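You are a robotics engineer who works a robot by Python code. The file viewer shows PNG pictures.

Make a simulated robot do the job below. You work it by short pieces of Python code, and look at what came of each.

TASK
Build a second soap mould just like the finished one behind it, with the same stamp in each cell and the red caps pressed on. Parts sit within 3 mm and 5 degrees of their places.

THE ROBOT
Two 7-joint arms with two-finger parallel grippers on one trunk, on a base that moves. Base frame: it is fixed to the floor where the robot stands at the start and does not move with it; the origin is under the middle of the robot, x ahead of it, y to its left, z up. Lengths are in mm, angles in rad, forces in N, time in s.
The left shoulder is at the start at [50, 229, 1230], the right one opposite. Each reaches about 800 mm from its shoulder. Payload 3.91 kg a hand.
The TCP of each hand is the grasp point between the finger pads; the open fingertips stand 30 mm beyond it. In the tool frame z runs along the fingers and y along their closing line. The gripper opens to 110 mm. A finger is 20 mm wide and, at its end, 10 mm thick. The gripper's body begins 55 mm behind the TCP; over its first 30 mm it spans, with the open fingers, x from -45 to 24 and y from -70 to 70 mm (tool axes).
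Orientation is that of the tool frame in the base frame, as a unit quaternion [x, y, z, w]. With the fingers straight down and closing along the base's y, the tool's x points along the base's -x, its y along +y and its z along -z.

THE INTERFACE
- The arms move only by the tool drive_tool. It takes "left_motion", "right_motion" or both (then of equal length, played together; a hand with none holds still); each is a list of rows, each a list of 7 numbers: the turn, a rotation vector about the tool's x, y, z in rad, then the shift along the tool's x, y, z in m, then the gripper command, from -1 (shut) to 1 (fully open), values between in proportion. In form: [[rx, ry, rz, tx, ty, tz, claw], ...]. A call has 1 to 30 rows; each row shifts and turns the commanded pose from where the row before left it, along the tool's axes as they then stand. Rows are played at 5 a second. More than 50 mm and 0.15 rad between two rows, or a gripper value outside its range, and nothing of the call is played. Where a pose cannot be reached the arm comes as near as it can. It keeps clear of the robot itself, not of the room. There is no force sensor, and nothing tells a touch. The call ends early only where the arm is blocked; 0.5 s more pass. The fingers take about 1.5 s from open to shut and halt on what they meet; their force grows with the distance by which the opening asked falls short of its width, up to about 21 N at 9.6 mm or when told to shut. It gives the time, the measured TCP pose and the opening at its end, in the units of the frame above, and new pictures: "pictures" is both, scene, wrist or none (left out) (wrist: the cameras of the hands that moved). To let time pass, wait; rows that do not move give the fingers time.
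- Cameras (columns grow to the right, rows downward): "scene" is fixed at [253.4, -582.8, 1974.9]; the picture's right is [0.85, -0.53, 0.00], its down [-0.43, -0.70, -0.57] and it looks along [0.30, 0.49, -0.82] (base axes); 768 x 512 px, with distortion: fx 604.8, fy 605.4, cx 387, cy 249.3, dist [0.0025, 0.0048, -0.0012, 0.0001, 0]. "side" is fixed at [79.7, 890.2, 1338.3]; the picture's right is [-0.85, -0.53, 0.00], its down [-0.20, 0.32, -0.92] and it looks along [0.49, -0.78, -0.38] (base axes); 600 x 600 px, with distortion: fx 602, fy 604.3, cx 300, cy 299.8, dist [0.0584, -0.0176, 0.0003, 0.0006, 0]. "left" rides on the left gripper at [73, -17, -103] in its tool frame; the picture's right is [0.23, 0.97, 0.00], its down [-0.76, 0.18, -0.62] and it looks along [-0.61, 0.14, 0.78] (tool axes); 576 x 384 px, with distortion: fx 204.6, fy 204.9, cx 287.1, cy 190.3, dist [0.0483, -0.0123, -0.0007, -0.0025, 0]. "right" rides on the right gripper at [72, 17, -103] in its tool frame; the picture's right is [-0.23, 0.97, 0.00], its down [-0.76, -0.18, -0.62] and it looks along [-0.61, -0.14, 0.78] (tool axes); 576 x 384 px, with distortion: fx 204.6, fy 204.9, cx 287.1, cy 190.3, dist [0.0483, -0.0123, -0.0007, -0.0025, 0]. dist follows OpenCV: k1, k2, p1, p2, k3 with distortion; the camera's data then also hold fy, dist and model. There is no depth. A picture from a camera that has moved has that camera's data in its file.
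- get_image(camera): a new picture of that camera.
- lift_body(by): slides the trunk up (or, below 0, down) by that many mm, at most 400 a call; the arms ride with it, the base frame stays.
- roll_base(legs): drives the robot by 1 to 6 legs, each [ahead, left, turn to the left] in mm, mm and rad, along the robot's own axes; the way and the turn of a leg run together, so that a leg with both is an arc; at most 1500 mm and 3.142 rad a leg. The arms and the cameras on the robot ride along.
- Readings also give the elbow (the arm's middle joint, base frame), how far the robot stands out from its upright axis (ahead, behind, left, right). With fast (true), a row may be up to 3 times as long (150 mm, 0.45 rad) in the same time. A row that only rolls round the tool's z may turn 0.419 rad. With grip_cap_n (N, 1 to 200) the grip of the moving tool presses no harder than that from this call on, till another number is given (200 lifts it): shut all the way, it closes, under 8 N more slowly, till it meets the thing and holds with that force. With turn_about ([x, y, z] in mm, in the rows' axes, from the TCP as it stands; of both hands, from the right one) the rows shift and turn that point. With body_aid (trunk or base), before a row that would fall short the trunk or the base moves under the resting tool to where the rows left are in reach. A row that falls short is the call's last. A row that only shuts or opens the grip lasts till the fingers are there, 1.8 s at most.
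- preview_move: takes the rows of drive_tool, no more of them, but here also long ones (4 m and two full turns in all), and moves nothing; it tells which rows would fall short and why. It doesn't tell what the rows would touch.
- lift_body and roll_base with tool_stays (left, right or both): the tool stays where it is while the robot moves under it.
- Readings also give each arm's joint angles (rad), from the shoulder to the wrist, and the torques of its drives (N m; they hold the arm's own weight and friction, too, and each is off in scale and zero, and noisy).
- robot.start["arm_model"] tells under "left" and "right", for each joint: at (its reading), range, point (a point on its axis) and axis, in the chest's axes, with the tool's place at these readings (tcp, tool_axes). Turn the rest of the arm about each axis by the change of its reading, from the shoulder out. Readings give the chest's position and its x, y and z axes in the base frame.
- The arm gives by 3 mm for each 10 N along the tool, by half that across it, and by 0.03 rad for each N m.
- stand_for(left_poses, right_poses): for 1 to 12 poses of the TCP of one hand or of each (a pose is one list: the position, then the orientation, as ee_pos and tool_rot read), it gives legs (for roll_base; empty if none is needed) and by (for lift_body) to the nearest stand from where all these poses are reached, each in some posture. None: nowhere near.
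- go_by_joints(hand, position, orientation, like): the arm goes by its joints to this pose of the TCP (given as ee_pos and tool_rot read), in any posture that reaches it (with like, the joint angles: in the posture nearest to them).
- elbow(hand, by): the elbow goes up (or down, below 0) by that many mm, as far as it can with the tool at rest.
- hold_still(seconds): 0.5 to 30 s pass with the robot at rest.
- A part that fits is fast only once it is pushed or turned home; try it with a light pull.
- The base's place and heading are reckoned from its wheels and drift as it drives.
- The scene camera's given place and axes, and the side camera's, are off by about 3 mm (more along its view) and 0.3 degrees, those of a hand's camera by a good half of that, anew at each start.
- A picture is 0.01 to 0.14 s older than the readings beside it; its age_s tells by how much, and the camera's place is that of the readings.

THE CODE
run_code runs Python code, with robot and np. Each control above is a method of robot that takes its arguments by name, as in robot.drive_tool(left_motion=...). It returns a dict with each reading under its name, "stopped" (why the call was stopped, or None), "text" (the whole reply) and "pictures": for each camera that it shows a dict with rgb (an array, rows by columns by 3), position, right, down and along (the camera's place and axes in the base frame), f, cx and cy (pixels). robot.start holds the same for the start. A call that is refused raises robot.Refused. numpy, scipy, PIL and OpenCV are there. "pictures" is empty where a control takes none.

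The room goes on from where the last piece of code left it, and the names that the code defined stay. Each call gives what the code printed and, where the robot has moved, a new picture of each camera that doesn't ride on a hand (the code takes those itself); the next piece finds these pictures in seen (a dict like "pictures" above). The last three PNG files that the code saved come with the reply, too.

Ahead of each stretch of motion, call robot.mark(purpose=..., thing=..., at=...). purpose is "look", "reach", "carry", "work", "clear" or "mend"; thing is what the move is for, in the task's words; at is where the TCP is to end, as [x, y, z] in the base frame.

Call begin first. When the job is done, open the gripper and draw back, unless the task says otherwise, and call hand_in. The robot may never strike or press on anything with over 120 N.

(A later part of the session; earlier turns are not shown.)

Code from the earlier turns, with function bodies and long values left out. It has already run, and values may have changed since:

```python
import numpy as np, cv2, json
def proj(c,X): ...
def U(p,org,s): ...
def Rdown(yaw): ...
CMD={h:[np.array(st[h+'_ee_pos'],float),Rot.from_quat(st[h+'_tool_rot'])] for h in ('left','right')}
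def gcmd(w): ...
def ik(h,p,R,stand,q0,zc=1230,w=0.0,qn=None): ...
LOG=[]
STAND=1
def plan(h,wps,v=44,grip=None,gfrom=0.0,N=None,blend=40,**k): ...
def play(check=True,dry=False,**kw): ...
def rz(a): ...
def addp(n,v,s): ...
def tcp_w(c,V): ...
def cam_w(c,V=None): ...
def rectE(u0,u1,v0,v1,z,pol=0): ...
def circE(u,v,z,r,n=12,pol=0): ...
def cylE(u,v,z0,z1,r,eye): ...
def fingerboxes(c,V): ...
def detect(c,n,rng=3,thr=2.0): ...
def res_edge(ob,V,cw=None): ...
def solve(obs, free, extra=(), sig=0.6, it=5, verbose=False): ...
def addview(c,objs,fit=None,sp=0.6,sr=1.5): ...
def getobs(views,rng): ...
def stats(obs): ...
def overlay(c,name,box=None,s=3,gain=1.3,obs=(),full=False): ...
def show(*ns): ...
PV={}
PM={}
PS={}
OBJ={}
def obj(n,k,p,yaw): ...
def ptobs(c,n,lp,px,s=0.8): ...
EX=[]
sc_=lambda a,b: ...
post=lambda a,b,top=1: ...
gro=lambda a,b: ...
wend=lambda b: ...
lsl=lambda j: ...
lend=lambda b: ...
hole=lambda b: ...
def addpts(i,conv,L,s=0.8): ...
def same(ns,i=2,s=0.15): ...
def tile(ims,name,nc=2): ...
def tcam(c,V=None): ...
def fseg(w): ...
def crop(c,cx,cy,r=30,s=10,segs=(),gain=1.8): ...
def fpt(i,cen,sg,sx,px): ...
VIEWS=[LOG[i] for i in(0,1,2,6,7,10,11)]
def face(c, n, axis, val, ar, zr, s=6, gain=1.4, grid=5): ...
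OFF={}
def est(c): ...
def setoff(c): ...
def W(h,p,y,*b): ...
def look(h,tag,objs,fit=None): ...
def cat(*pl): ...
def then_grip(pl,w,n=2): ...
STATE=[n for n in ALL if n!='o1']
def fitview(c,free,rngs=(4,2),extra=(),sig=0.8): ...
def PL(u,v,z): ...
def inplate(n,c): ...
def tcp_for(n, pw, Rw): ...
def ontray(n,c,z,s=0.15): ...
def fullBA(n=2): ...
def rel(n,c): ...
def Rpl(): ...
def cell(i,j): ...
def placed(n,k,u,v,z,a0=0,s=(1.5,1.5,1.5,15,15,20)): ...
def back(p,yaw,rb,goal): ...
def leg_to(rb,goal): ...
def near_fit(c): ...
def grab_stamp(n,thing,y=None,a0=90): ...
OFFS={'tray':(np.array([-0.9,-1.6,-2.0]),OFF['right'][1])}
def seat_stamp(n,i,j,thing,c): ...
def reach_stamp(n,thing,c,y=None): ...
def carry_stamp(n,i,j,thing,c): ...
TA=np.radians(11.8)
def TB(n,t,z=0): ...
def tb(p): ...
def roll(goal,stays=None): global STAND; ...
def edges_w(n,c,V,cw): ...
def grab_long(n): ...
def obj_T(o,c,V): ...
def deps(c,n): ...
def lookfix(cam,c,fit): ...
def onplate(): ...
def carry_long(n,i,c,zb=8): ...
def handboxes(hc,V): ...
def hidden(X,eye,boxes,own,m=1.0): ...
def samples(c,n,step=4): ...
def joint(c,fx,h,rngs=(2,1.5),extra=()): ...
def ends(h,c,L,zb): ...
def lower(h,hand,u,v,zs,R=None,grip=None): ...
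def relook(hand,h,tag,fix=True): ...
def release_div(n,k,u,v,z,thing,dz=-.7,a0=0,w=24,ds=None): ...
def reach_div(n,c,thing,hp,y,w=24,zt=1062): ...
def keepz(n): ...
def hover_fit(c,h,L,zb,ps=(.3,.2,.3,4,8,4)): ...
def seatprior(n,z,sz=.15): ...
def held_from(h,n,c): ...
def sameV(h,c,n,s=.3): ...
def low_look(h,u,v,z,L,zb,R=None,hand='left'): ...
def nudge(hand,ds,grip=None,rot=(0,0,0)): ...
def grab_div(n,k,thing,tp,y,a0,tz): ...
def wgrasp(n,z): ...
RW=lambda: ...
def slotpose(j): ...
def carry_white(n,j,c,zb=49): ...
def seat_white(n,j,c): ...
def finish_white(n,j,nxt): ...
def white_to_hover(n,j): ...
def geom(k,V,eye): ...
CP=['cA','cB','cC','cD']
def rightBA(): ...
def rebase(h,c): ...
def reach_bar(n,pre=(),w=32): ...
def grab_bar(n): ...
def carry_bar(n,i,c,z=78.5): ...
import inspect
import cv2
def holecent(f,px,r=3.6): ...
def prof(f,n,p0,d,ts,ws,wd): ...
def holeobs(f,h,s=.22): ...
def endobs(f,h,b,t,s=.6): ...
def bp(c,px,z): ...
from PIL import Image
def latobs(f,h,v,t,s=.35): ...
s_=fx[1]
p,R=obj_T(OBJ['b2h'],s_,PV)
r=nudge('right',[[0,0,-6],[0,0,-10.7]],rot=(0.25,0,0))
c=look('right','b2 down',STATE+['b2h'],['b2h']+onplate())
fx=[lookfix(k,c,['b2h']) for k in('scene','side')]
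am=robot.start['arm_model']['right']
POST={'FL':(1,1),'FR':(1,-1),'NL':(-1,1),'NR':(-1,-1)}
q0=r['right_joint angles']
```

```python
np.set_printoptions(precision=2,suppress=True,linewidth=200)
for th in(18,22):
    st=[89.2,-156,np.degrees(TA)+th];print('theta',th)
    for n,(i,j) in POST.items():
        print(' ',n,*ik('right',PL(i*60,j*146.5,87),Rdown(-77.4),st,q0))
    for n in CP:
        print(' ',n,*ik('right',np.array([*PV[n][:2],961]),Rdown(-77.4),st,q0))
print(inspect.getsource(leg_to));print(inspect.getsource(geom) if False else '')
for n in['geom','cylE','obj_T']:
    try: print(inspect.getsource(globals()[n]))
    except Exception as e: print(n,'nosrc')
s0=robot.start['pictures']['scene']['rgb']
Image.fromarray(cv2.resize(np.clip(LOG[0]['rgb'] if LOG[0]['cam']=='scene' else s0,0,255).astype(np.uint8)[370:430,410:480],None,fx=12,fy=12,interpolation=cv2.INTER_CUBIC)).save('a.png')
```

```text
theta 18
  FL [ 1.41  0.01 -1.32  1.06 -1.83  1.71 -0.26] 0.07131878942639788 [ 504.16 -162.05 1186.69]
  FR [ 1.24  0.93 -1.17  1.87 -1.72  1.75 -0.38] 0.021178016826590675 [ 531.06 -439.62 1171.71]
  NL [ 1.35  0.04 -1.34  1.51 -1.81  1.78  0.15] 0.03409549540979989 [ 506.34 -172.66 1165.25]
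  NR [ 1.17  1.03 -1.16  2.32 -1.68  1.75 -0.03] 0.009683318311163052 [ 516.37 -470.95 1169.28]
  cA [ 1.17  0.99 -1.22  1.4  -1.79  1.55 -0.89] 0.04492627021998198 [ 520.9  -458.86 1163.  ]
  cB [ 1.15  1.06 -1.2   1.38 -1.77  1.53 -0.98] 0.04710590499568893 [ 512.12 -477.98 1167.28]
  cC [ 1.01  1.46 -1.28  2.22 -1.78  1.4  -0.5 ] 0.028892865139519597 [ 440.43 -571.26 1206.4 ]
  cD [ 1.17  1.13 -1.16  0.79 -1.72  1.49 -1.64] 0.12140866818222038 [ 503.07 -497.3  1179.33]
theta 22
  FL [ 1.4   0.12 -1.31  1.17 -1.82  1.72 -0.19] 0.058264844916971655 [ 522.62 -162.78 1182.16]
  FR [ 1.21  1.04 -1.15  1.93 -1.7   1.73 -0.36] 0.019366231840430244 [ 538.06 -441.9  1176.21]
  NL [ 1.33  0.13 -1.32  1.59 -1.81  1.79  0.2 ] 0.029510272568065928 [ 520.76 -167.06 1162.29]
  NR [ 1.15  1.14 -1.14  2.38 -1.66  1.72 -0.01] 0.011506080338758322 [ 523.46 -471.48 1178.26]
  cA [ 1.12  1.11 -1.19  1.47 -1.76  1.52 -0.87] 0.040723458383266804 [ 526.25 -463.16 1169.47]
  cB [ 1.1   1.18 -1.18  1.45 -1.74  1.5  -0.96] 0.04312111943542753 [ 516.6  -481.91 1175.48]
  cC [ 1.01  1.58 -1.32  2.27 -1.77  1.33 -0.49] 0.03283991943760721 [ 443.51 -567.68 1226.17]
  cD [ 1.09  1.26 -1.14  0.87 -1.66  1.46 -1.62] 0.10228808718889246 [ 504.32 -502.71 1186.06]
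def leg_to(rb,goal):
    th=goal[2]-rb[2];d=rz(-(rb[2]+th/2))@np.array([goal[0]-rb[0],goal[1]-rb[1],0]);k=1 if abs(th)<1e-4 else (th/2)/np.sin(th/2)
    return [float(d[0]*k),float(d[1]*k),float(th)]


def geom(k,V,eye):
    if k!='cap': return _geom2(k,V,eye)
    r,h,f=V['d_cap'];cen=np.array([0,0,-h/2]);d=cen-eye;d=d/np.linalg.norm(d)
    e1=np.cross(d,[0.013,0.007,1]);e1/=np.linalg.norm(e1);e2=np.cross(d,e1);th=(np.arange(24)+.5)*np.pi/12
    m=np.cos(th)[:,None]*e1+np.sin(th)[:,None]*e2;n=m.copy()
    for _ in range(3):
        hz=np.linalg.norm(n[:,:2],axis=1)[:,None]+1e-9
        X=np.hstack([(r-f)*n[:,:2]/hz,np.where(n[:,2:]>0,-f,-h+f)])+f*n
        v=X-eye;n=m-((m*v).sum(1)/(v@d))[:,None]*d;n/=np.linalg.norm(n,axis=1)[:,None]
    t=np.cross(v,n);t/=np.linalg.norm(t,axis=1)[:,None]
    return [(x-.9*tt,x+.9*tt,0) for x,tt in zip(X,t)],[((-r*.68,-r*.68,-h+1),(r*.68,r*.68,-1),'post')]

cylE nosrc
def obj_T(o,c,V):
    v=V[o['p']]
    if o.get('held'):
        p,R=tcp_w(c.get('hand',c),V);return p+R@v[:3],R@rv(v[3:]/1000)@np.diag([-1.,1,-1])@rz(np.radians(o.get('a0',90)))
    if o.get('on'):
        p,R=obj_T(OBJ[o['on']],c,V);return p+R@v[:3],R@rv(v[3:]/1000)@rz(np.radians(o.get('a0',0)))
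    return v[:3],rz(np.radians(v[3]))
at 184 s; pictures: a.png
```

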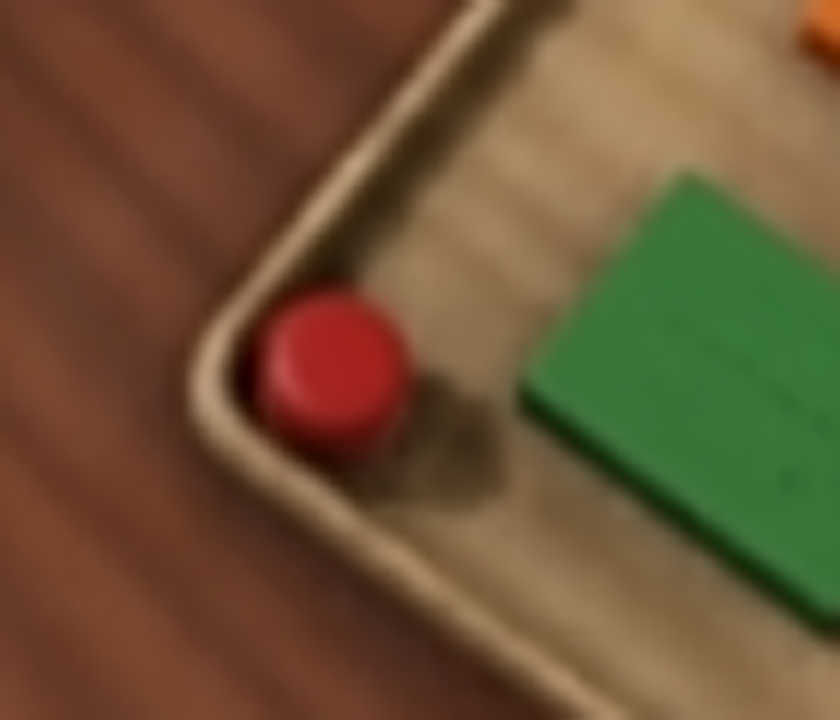

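```python
p0,R0_=est(c)
robot.mark(purpose='clear',thing='metal bar',at=[p0[0],p0[1],1066])
p,R=CMD['right'];p=p-[0,0,.3]
ps=[(p,R)]+[(p+[0,0,dz],R) for dz in(8,28,48,57)]
r=play(right=(ps,[gcmd(36)]*5))
placed('b2p','bar',-59.97,0,50)
if r and not r['stopped']:
    robot.mark(purpose='reach',thing='red cap',at=[*PV['cA'][:2],960])
    r=roll([89.2,-156.0,TA+np.radians(18.5)])
    c=look('right','after turn',STATE,['plate']+onplate())
    fitview(c,['stand%d'%STAND],rngs=(8,5,3,2));setoff(c);print(est(c)[0])
    overlay(c,'a.png',(0,0,576,384),2)
```

```text
right t 186.0 pos [ 449.4  -35.4 1067.7] err [-0.3  -2.95 -0.45] roterr(deg) [ 0.06 -0.14 -0.32] yaw -77.50 w 35.5 
   q [1.307, 0.958, -1.176, 2.318, -1.56, 1.798, 0.394] el [600.6, -286.6, 1188.6] chest [88.0, -155.1, 1230.8] 
   tq [7.79, 1.13, 4.93, -0.75, -0.08, 0.01, -0.01]
time_s: 187.5
left_ee_pos: [255.6, 239.9, 1120.6]
left_tool_rot: [-0.425, 0.905, 0.002, 0.002]
left_width: 22.3
left_joint angles: [1.682, 1.159, -1.401, 2.231, -1.374, 1.758, -1.707]
left_joint torques: [6.66, 1.22, 6.81, -0.88, 0.03, -0.22, -0.19]
left_elbow: [-3.5, 376.4, 1251.8]
right_ee_pos: [468.8, -152.6, 1067.4]
right_tool_rot: [0.741, 0.672, 0.001, -0.003]
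right_width: 35.5
right_joint angles: [1.306, 0.958, -1.175, 2.318, -1.562, 1.798, 0.394]
right_joint torques: [8.54, 0.76, 4.6, -0.66, -0.05, 0.13, 0.0]
right_elbow: [534.2, -435.6, 1187.2]
trunk travel left (down, up): [-451.0, 52.0]
robot x, y, heading: [83.4, -150.8, 0.529]
stands out: [411.0, 295.0, 568.0, 538.0]
chest position: [87.9, -155.0, 1230.9]
chest axes: [[0.8603, 0.5097, 0.0], [-0.5097, 0.8603, -0.0003], [-0.0002, 0.0003, 1.0]]
left t 187.5 pos [ 255.6  239.9 1120.6] err [ 5.49 -0.25  0.95] roterr(deg) [-0.47  0.13  0.27] yaw 50.31 w 22.3 
   q [1.682, 1.159, -1.401, 2.231, -1.374, 1.758, -1.707] el [-3.5, 376.4, 1251.8] chest [87.9, -155.0, 1230.9] 
   tq [6.66, 1.22, 6.81, -0.88, 0.03, -0.22, -0.19]
right t 187.5 pos [ 468.8 -152.6 1067.4] err [ 4.32 -4.92 -0.75] roterr(deg) [-0.04 -0.25  0.04] yaw -95.59 w 35.5 
   q [1.306, 0.958, -1.175, 2.318, -1.562, 1.798, 0.394] el [534.2, -435.6, 1187.2] chest [87.9, -155.0, 1230.9] 
   tq [8.54, 0.76, 4.6, -0.66, -0.05, 0.13, 0.0]
(161, 'right') plate:18/0.37 o1p:56/0.21 g2p:18/0.36 L2p:40/0.15 W1p:78/0.12 W2p:10/0.36 b1p:47/0.23 b2p:86/0.19
v161 [-0.   -0.    0.43 -0.7  -1.5   0.04] +- [0.6  0.6  0.18 1.37 1.3  1.48]
stand5 [0.12 2.13 3.68] +- [0.66 0.61 1.81]
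right cmd-true [-4.52  3.17 -0.  ] [ 0.07  0.33 -0.21]
[ 469.   -150.85 1068.15]
at 188 s; pictures: scene, side, a.png
```

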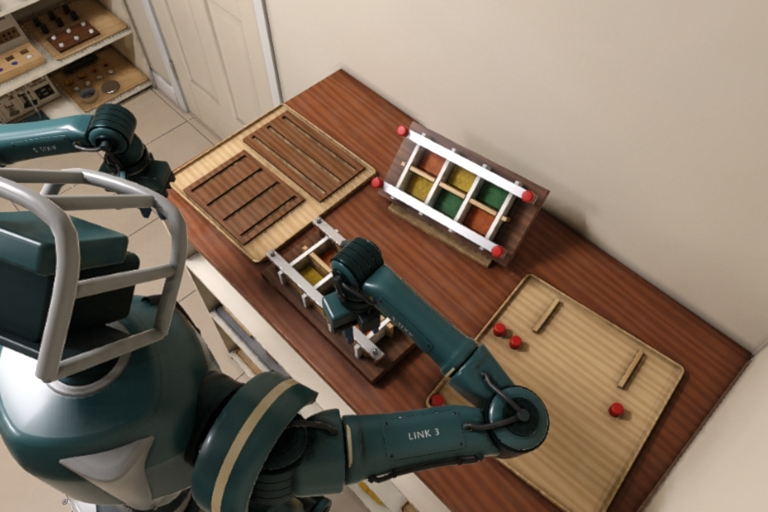

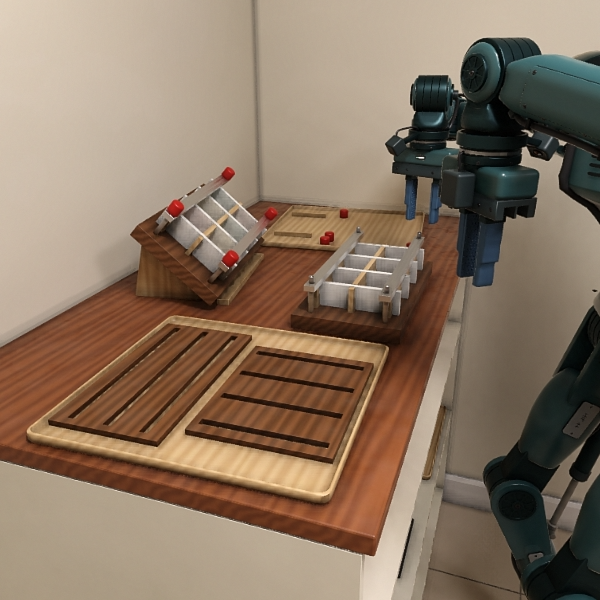

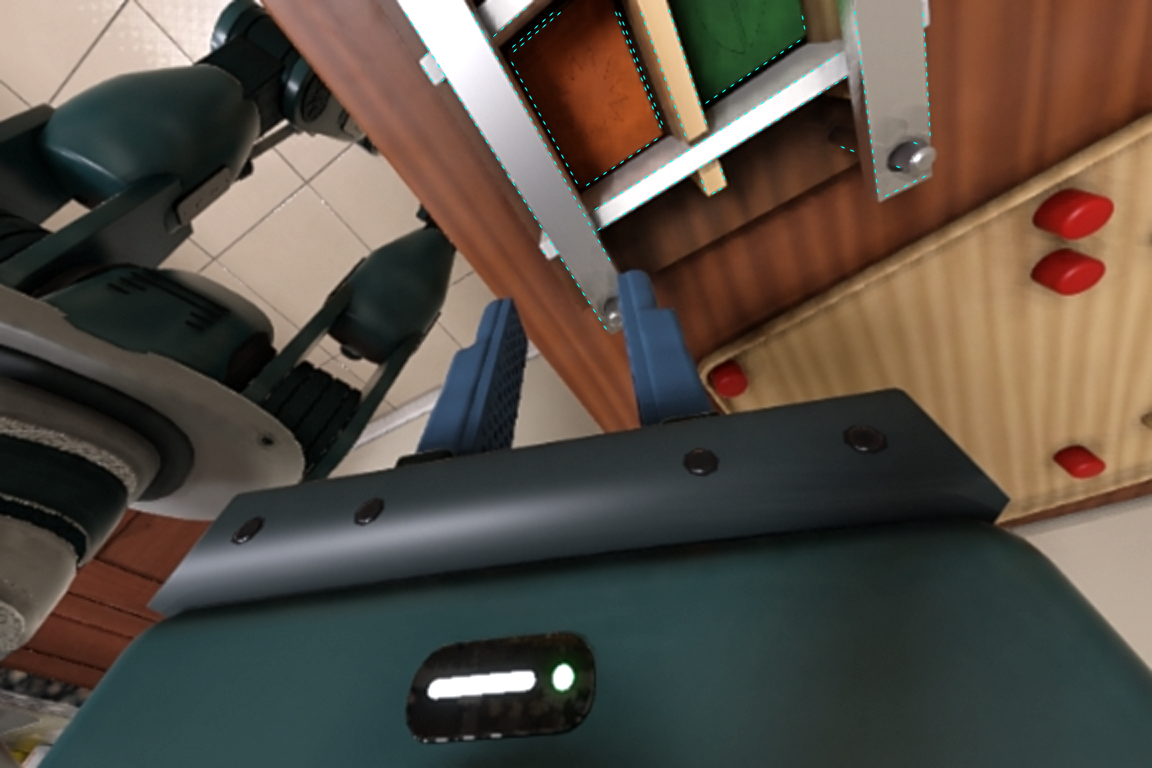

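```python
c['fit']+=CP
fitview(c,['stand%d'%STAND,'b2p'],rngs=(2,1.5));VIEWS.append(c);rebase('right',c)
from PIL import ImageDraw
def postfig(c,n,s=14,half=22,gain=1.2,extra=()):
    i,j=POST[n];P0=PL(*PP[n],0);cam=cam_w(c,PV);q=proj(cam,P0+[0,0,60])[0];x0,y0=int(q[0]-half),int(q[1]-half)
    im=np.clip(c['rgb']*gain,0,255).astype(np.uint8);im=cv2.copyMakeBorder(im,60,60,60,60,cv2.BORDER_CONSTANT)[y0+60:y0+60+2*half,x0+60:x0+60+2*half]
    im=Image.fromarray(cv2.resize(im,None,fx=s,fy=s,interpolation=cv2.INTER_CUBIC));d=ImageDraw.Draw(im);t=np.linspace(0,2*np.pi,25)
    for r_,z in[(2.4,61.4),(3.92,59.9),(3.92,50)]+list(extra):
        Q=(proj(cam,P0+np.c_[r_*np.cos(t),r_*np.sin(t),t*0+z])-[x0,y0]+.5)*s
        for a in Q: d.ellipse([a[0]-1,a[1]-1,a[0]+1,a[1]+1],fill=(0,255,255))
    return np.array(im)
PP={n:np.array([i*59.97,j*146.46]) for n,(i,j) in POST.items()}
fx=[lookfix(k,c,[]) for k in('scene','side')]
Image.fromarray(np.hstack([postfig(c,'NR'),postfig(c,'FR')])).save('a.png')
Image.fromarray(np.vstack([np.hstack([postfig(f,n,s=16,half=10,gain=1.) for n in POST]) for f in fx])).save('b.png')
```

```text
(161, 'right') plate:17/0.44 o1p:56/0.17 g2p:17/0.16 L2p:40/0.32 W1p:78/0.15 W2p:11/0.53 b1p:47/0.38 b2p:85/0.09 cA:24/0.24 cB:24/0.14 cC:3/0.20 cD:24/0.37
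v161 [ 0.01 -0.    0.48 -0.49  0.28 -0.06] +- [0.6  0.6  0.2  1.   0.93 1.48]
stand5 [ 0.77  2.2  -0.14] +- [0.65 0.61 1.56]
b2p [-59.79  -0.38  49.09   0.19  -3.62  -2.27] +- [ 0.28  1.04  1.12 11.42 14.54  3.22]
right cmd-true [0. 0. 0.] [0. 0. 0.]
at 188 s; pictures: a.png, b.png
```

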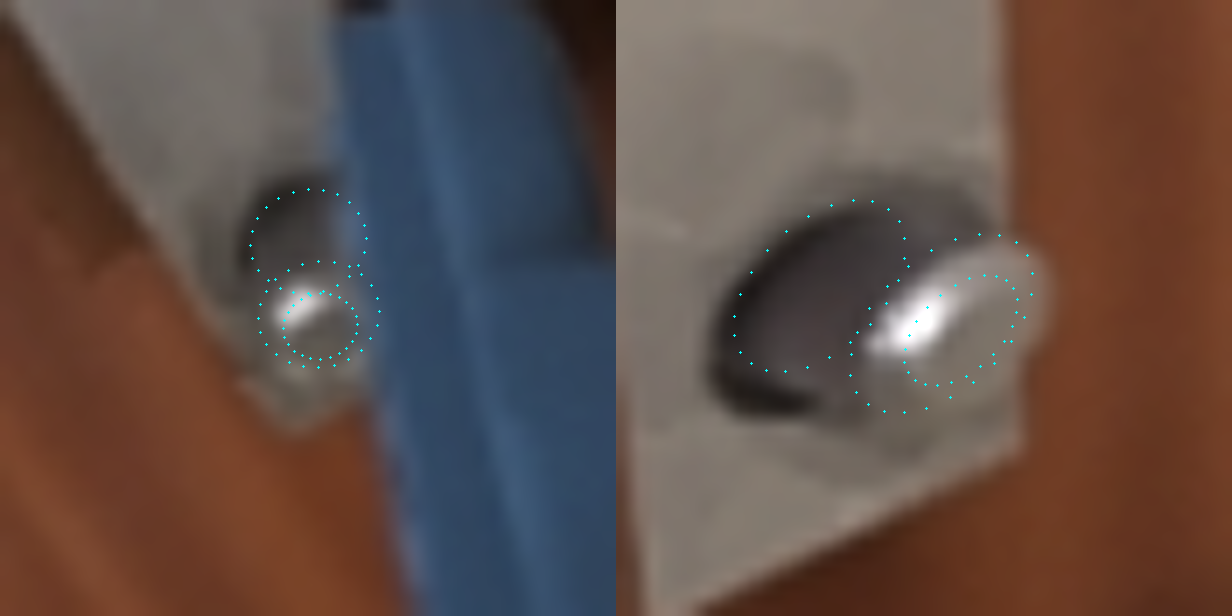

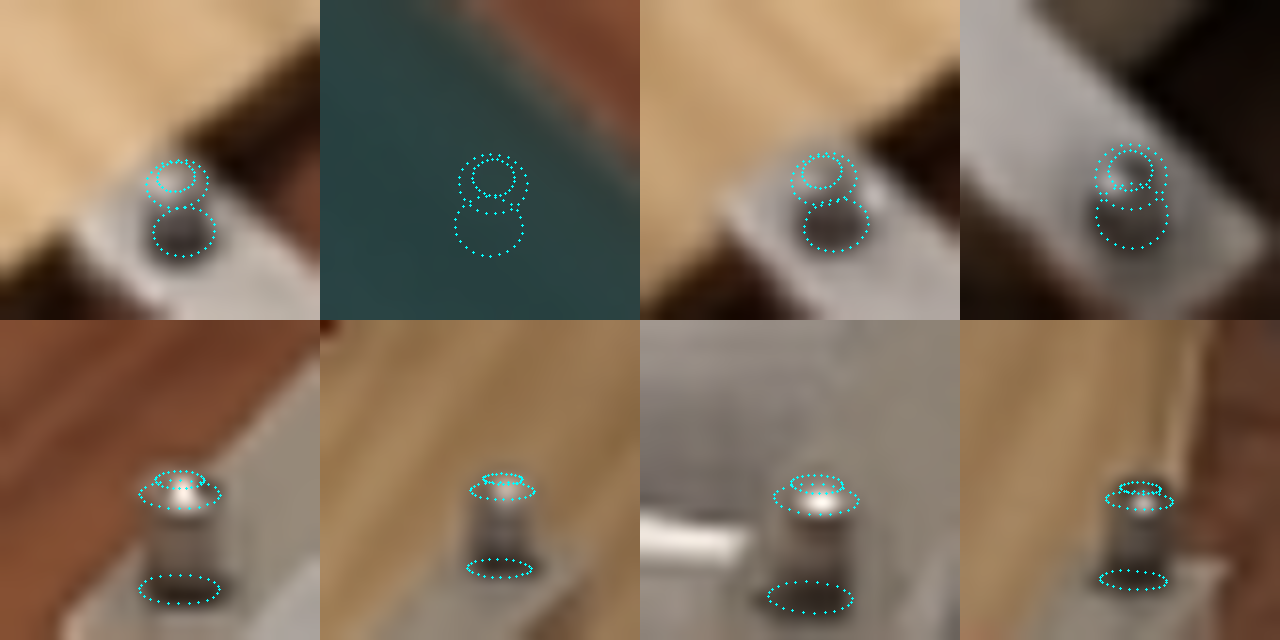

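```python
YC=PV['plate'][3]-90
def reach_cap(n,pre=(),y=None,w=36,zh=998,via=()):
    y=YC if y is None else y;g=PV[n];hp=np.array([g[0],g[1],zh])
    robot.mark(purpose='reach',thing='red cap',at=[g[0],g[1],960])
    d=hp-CMD['right'][0];d[2]=0;k=hp-d/np.linalg.norm(d)*25;k[2]=1066
    r=play(right=plan('right',list(pre)+list(via)+[W('right',k,y,55),W('right',hp,y)],grip=w,gfrom=.3))
    if not r: return
    c=look('right','hover '+n,STATE,[m for m in CP if m in STATE]+['fing']);fitview(c,[],rngs=(5,3,2));VIEWS.append(c);setoff(c);OFFS['tray5']=OFF['right']
    overlay(c,'a.png',(140,40,460,260),3.5);return c
c=reach_cap('cA')
```

```text
right t 189.9 pos [ 723.3 -239.6  997.8] err [ 0.23 -2.98 -0.2 ] roterr(deg) [ 0.    0.   -0.24] yaw -77.66 w 35.5 
   q [1.215, 1.033, -1.19, 1.443, -1.759, 1.618, -0.88] el [524.0, -465.7, 1174.4] chest [88.1, -155.2, 1230.9] 
   tq [10.43, 2.79, 5.73, 0.54, -0.14, -0.08, 0.0]
(164, 'right') cA:24/0.16 cB:24/0.18 cC:24/0.23 fing:39/0.26
v164 [-0.28 -0.06 -0.25  0.08 -0.21  0.96] +- [0.18 0.22 0.31 1.47 1.28 1.09]
right cmd-true [-0.06  0.36  0.07] [0.04 0.04 0.2 ]
at 190 s; pictures: scene, side, a.png
```

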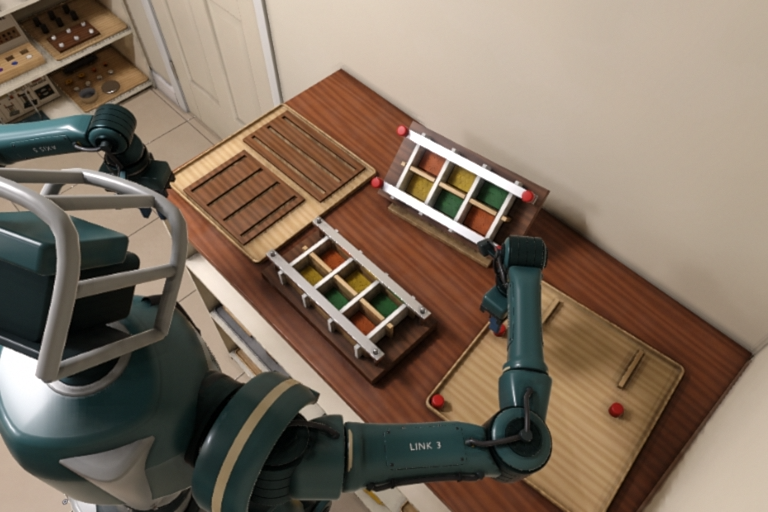

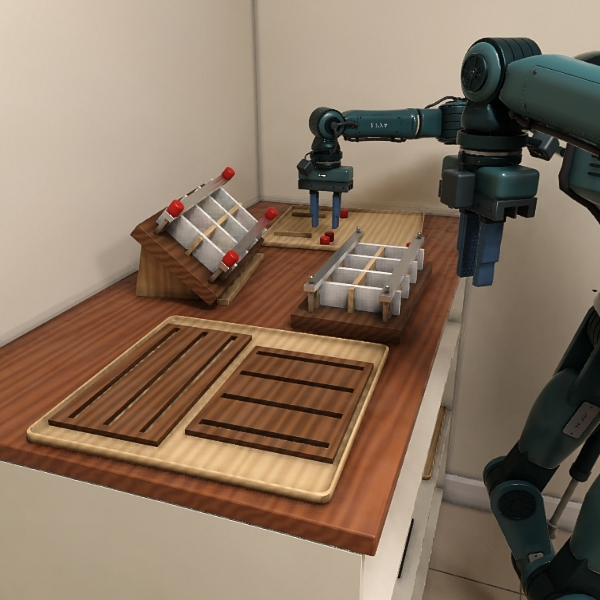

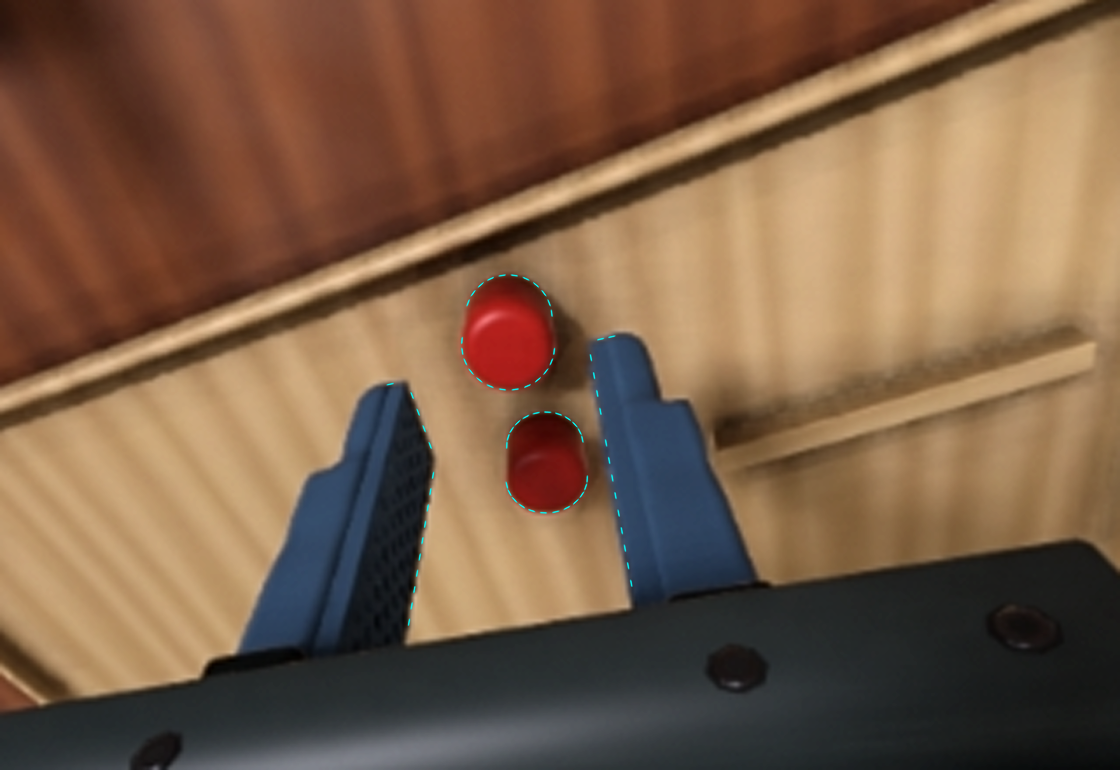

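```python
for q in[(300,305),(470,240),(650,160)]:
    P=bp(c,U(q,(140,40),3.5),932.5);print(Rpl().T@(P-PV['cA'][:3]))
def grab_cap(n,d=14,y=None):
    y=YC if y is None else y;g=PV[n];tp=np.array([g[0],g[1],g[2]+30-d])
    robot.mark(purpose='reach',thing='red cap',at=tp.tolist())
    r=play(right=then_grip(plan('right',[W('right',tp+[0,0,22],y),W('right',tp,y)],v=20,blend=12),0,2))
    if not r: return
    STATE.remove(n);h=n+'h';OBJ[h]=dict(k='cap',p=h,held=True,a0=90);addp(h,[0,0,30-d,0,0,0],[2,.3,1.5,10,20,1])
    c=look('right','grip '+n,STATE+[h],[m for m in CP if m in STATE])
    if c['fit']: fitview(c,[],rngs=(3,2))
    held_from(h,n,c);PV[h][1]=PM[h][1]=-.1;c['fit']+=[h];EX.append(ontray(h,c,n))
    fitview(c,[h],extra=EX[-1:],rngs=(3,2,1.5));VIEWS.append(c);setoff(c);overlay(c,'c.png',(200,80,380,230),6,gain=1.3);return c
c=grab_cap('cA')
```

```text
[-46.36  17.14 -10.8 ]
[ -3.26  22.46 -10.8 ]
[ 37.7   29.23 -10.8 ]
right t 192.0 pos [ 723.9 -239.9  958.6] err [ 0.89 -3.64 -0.77] roterr(deg) [-0.2  -0.06 -0.03] yaw -77.25 w 20.4 
   q [1.148, 1.018, -1.211, 1.414, -1.785, 1.532, -0.901] el [519.2, -459.4, 1165.3] chest [88.1, -155.2, 1230.9] 
   tq [11.05, 3.58, 5.86, 0.51, -0.03, -0.01, -0.01]
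(165, 'right') cB:6/0.52 cC:24/0.30
v165 [-0.44  0.1  -0.28  0.07  0.18  0.38] +- [0.34 0.36 0.33 1.49 1.37 1.31]
held from rack [ 1.16 -0.7  15.58]
(165, 'right') cB:6/0.49 cC:24/0.28 cAh:11/0.14
v165 [-0.42  0.17 -0.33  0.14  0.06  0.3 ] +- [0.33 0.36 0.31 1.48 1.34 1.31]
cAh [ 0.65  0.04 15.54  0.09  1.66 -0.  ] +- [0.28 0.24 0.34 3.12 3.3  1.  ]
right cmd-true [-1.01  1.24  0.53] [0.13 0.08 0.02]
at 192 s; pictures: scene, side, c.png
```

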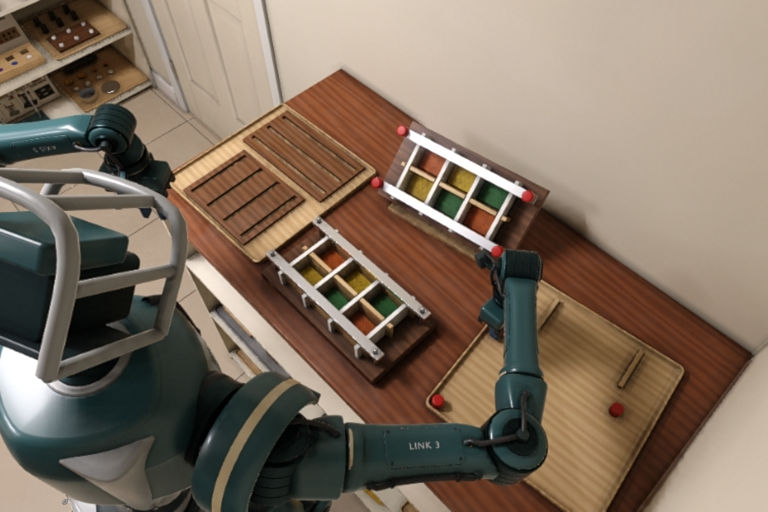

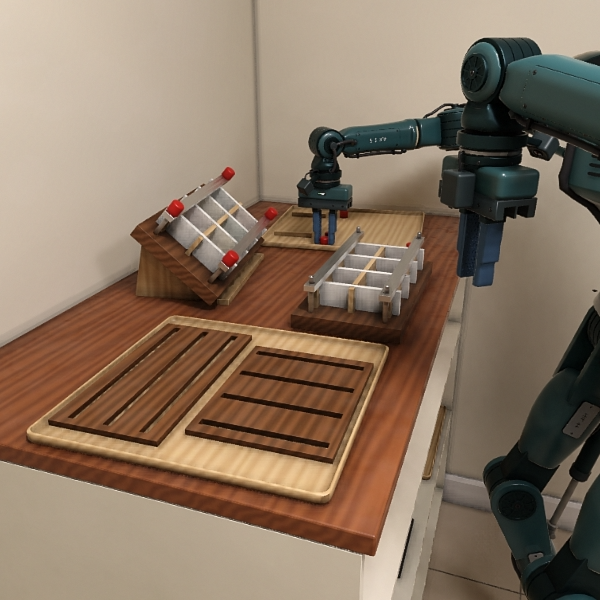

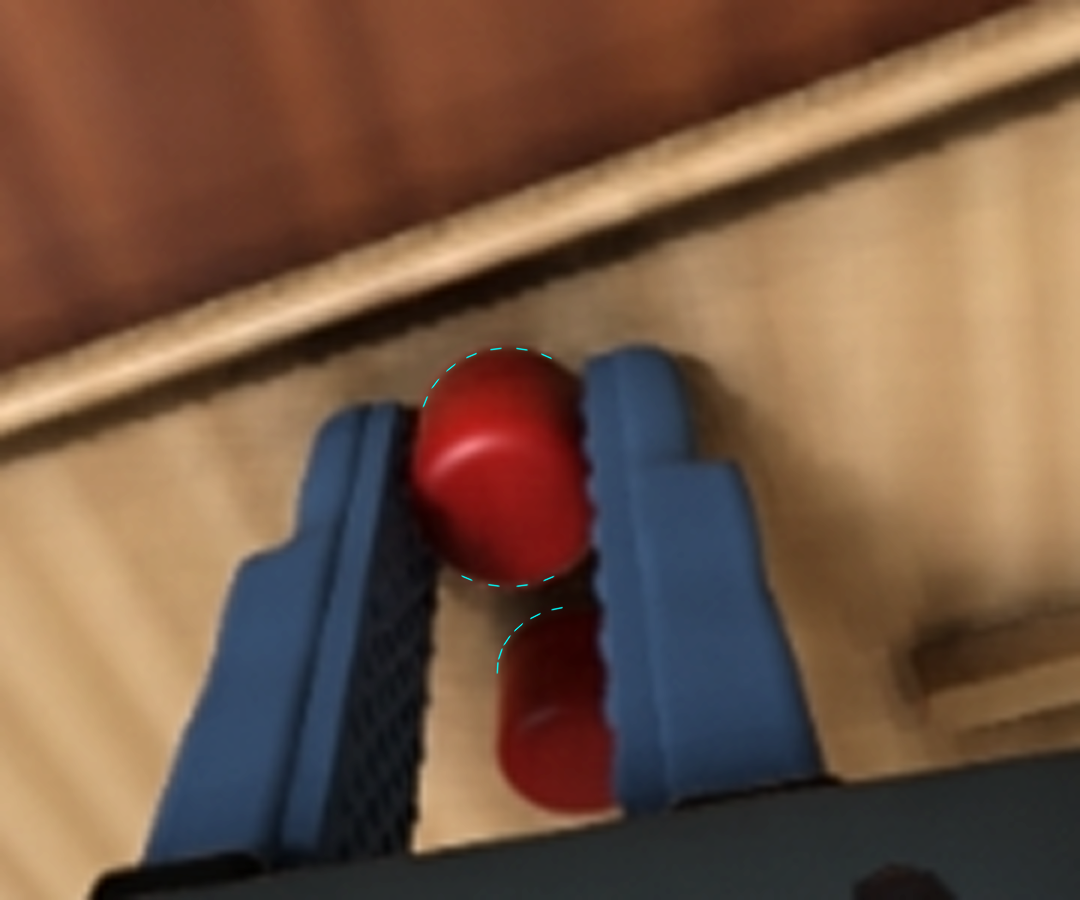

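```python
def carry_cap(n,post,c,via=(),z=87.6):
    h=n+'h';PM[h][:]=PV[h];PS[h][:]=[.3,.2,.35,4,4,1]
    p0,R0_=est(c);tp,R=tcp_for(h,PL(*PP[post],z),Rpl())
    robot.mark(purpose='carry',thing='red cap',at=(tp-[0,0,z-70.2]).tolist())
    a=[W('right',[p0[0],p0[1],1070],R0_,70)]
    OFF['right']=OFFS.get('post'+post,OFFS.get('post5',OFFS['tray5']))
    d=tp-p0;d[2]=0;d/=np.linalg.norm(d)
    r=play(right=plan('right',a+list(via)+[W('right',[tp[0]-6*d[0],tp[1]-6*d[1],1070],R,16),W('right',tp,R)],r0=2,r1=3))
    if not r: return
    return caplook(h,post,'hover post '+post)
def caplook(h,post,tag,free=True):
    c=look('right',tag,STATE+[h],[h,'plate']+onplate());fitview(c,[],rngs=(4,2))
    fx=[lookfix(k,c,[h]) for k in('scene','side')]
    p,R=joint(c,fx,h);b=p+R@[0,0,-PV['d_cap'][1]];print('   bottom rel post',b[:2]-PP[post],'z',b[2])
    overlay(c,'a.png',(150,20,430,230),4,gain=1.2)
    ims=[]
    for f in fx:
        q=proj(cam_w(f,PV),PL(*PP[post],68))[0];overlay(f,'t.png',(int(q[0])-22,int(q[1])-22,int(q[0])+22,int(q[1])+22),12,gain=1.1);ims.append(np.array(Image.open('t.png').convert('RGB')))
    import os;os.remove('t.png')
    Image.fromarray(np.hstack(ims)).save('b.png')
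    return c,fx
c,fx=carry_cap('cA','FR',c)
```

```text
right t 194.2 pos [ 598.1 -152.2 1046.8] err [-0.2  -1.08 -1.21] roterr(deg) [-0.11 -0.03 -0.12] yaw -77.34 w 20.4 
   q [1.267, 0.958, -1.176, 1.888, -1.695, 1.761, -0.375] el [531.9, -440.9, 1182.7] chest [89.1, -155.1, 1233.7] 
   tq [10.42, 1.39, 5.87, -0.26, -0.05, 0.01, -0.06]
(166, 'right') cAh:11/0.28 plate:8/0.44 o1p:39/0.54 g2p:31/0.50 L2p:63/0.65 W1p:67/0.13 W2p:1/0.67 b1p:69/0.32 b2p:113/0.15
v166 [-0.47  0.47 -0.6  -0.62  0.    1.55] +- [0.09 0.14 0.22 1.2  1.31 0.92]
(166, 'right') cAh:11/0.20 plate:8/0.45 o1p:39/0.51 g2p:31/0.49 L2p:63/0.65 W1p:67/0.11 W2p:1/0.68 b1p:69/0.38 b2p:113/0.15
(168, 'side') cAh:7/0.58
v166 [-0.49  0.47 -0.58 -0.6  -0.21  1.57] +- [0.09 0.14 0.21 1.2  1.28 0.92]
cAh [ 0.77  0.   15.55  0.35  1.94 -0.  ] +- [0.2  0.18 0.29 3.96 3.96 1.  ]
cAh in plate [  59.96 -144.64   86.83] rot deg [-0.09  0.01  0.25]
right cmd-true [ 0.29 -1.33  0.83] [ 0.14  0.07 -0.04]
   bottom rel post [-0.02  1.79] z 66.59706217208313
at 194 s; pictures: scene, side, a.png, b.png
```

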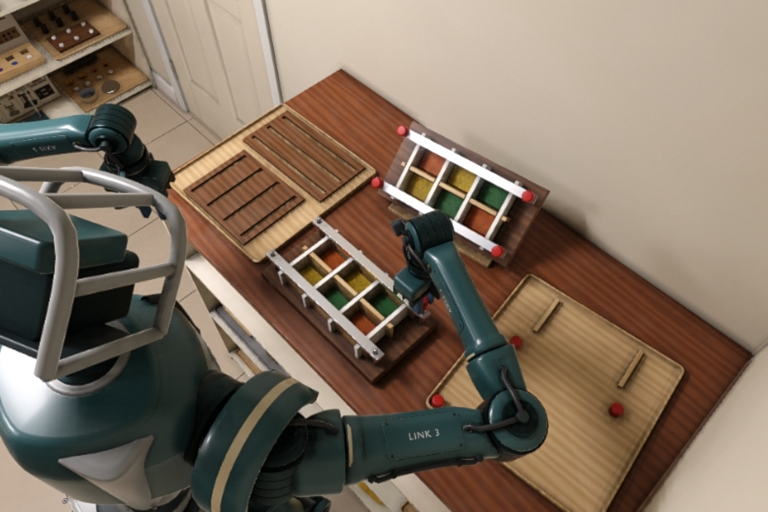

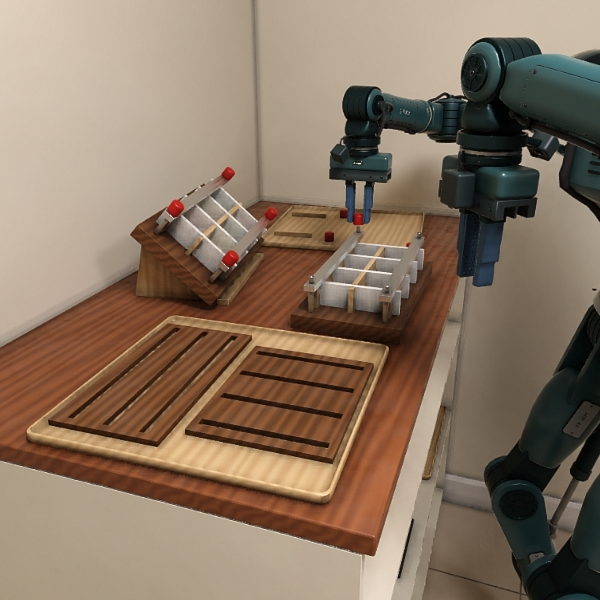

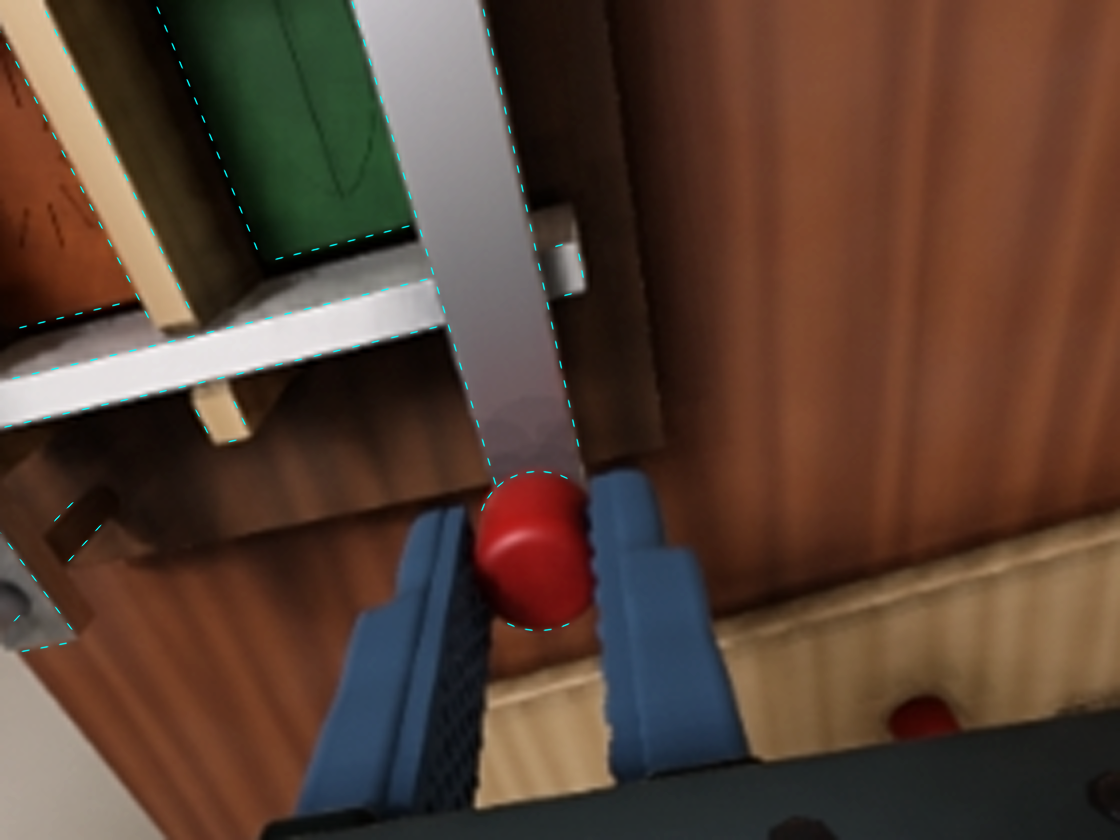

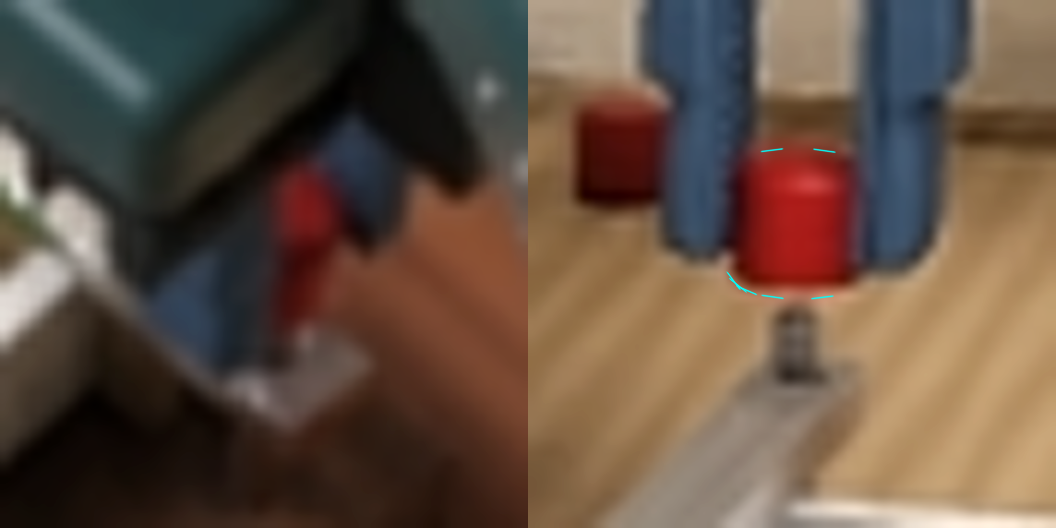

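```python
OFFS['postFR']=OFFS['post5']=OFF['right'];PP['FR']=np.array([60.1,-146.46])
r=lower('cAh','right',*PP['FR'],[85.5,83.5,80,76.5])
c,fx=caplook('cAh','FR','cA entering')
```

```text
right t 195.5 pos [ 598.  -154.8 1036.4] err [-0.83 -1.91 -1.28] roterr(deg) [-0.06  0.14 -0.19] yaw -77.66 w 20.4 
   q [1.244, 0.969, -1.183, 1.888, -1.709, 1.737, -0.379] el [531.5, -445.1, 1182.2] chest [89.2, -154.9, 1233.7] 
   tq [9.62, 2.26, 5.82, -0.26, -0.43, 0.13, -0.03]
(169, 'right') cAh:11/0.15 plate:9/0.34 o1p:41/0.80 g2p:32/0.58 L2p:63/0.71 W1p:71/0.10 b1p:70/0.45 b2p:110/0.17
v169 [ 0.1   0.2  -0.16 -0.74  0.08  0.66] +- [0.08 0.13 0.21 1.18 1.28 0.89]
(169, 'right') cAh:11/0.20 plate:9/0.36 o1p:42/0.80 g2p:32/0.61 L2p:63/0.69 W1p:71/0.11 b1p:70/0.47 b2p:110/0.17
(171, 'side') cAh:7/0.55
v169 [ 0.11  0.21 -0.08 -0.78 -0.26  0.61] +- [0.08 0.12 0.21 1.17 1.26 0.89]
cAh [ 0.75  0.02 15.5   0.25  1.88 -0.  ] +- [0.2  0.18 0.29 3.96 3.96 1.  ]
cAh in plate [  60.06 -147.3    76.15] rot deg [ 0.05  0.13 -0.21]
right cmd-true [ 0.13 -0.51  1.23] [ 0.12 -0.08  0.17]
   bottom rel post [-0.09 -0.82] z 55.915936834207514
at 195 s; pictures: scene, side, a.png, b.png
```

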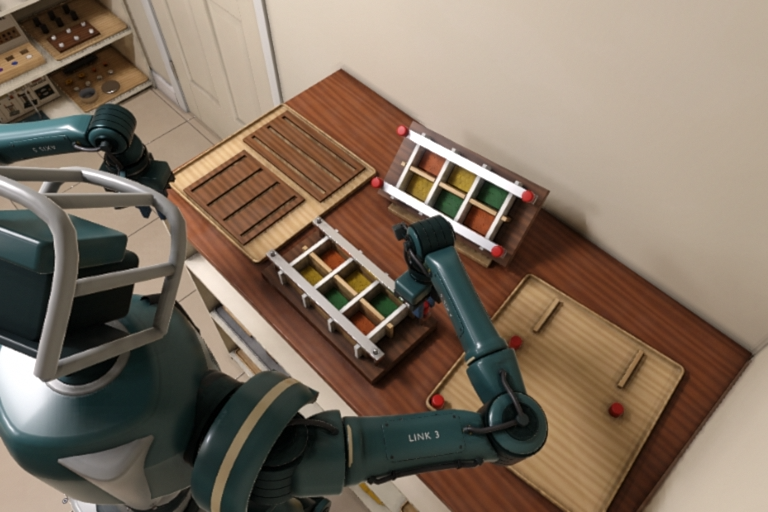

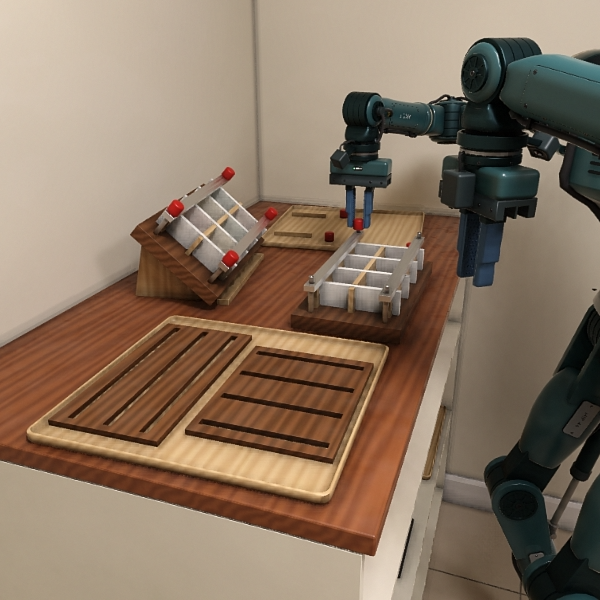

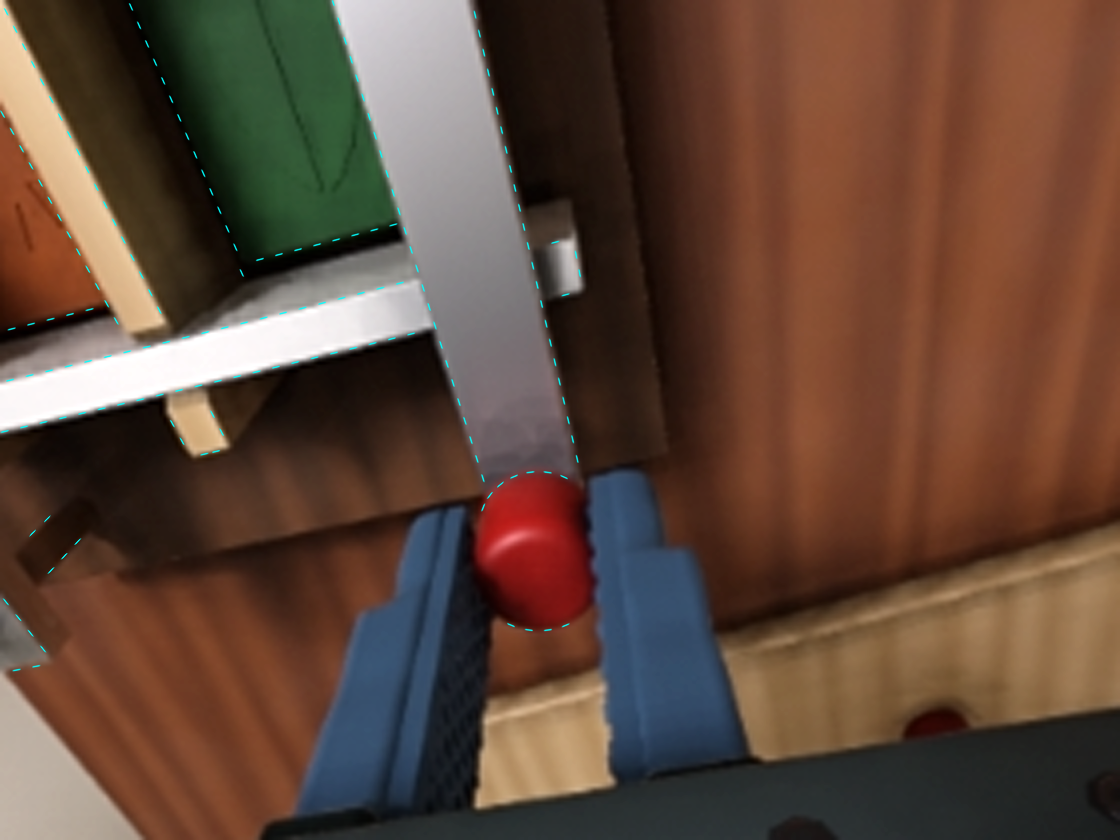

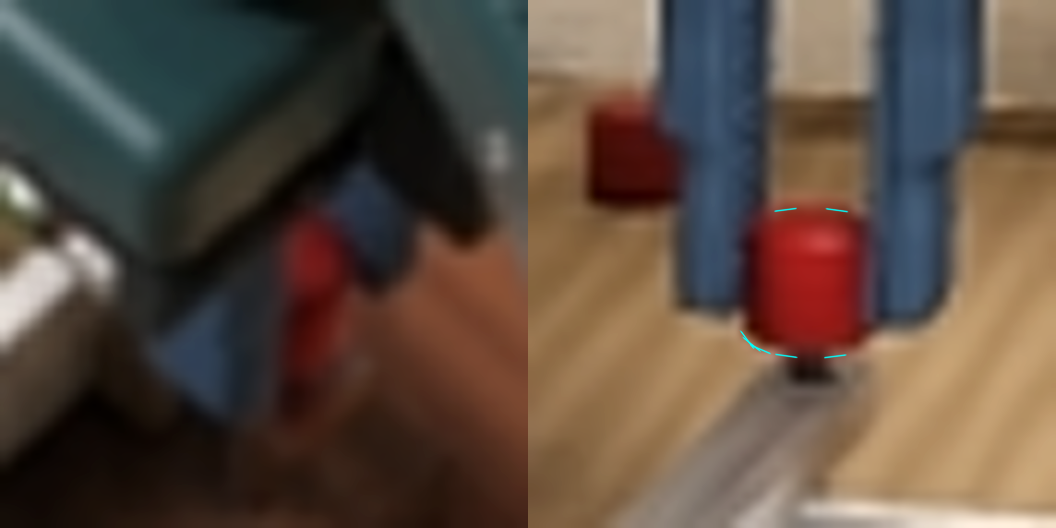

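```python
robot.mark(purpose='work',thing='red cap',at=tcp_for('cAh',PL(*PP['FR'],70),Rpl())[0].tolist())
O0=OFF['right']
r=nudge('right',[[0,.5,-3],[0,.5,-6],[0,.5,-9],[0,.5,-12.5]])
PS['cAh'][2]=3;PS['cAh'][0]=.15
c,fx=caplook('cAh','FR','cA pressed');print('cmd z - O0 → top', CMD['right'][0][2]-O0[0][2]-15.5-PV['plate'][2])
```

```text
right t 196.4 pos [ 598.4 -154.1 1028.6] err [-0.33 -1.7   3.42] roterr(deg) [ 0.14 -0.17 -0.19] yaw -77.66 w 20.4 
   q [1.229, 0.972, -1.189, 1.888, -1.726, 1.716, -0.382] el [530.7, -445.1, 1179.2] chest [88.3, -155.6, 1234.8] 
   tq [6.05, 2.63, 2.8, -0.88, -0.53, 0.12, -0.03]
(172, 'right') cAh:6/0.21 plate:12/0.43 o1p:43/1.04 g2p:33/0.75 L2p:67/0.79 W1p:75/0.09 b1p:72/0.51 b2p:110/0.18
v172 [-0.45  0.14 -0.5  -0.27 -0.58  0.62] +- [0.08 0.12 0.21 1.16 1.28 0.87]
(172, 'right') cAh:4/0.03 plate:12/0.40 o1p:43/1.01 g2p:33/0.72 L2p:67/0.77 W1p:75/0.09 b1p:72/0.50 b2p:110/0.18
(174, 'side') cAh:2/0.06
v172 [-0.48  0.13 -0.54 -0.26 -0.47  0.62] +- [0.08 0.12 0.21 1.16 1.27 0.87]
cAh [ 0.65  0.04 15.86  0.09  1.66 -0.  ] +- [0.15 0.2  0.5  4.   4.   1.  ]
cAh in plate [  60.21 -147.26   68.72] rot deg [ 0.15 -0.25 -0.21]
right cmd-true [ 0.02 -0.13 -4.2 ] [-0.07  0.26  0.16]
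   bottom rel post [ 0.2  -0.75] z 48.48556565228927
cmd z - O0 → top 63.648284200080184
at 196 s; pictures: scene, side, a.png, b.png
```

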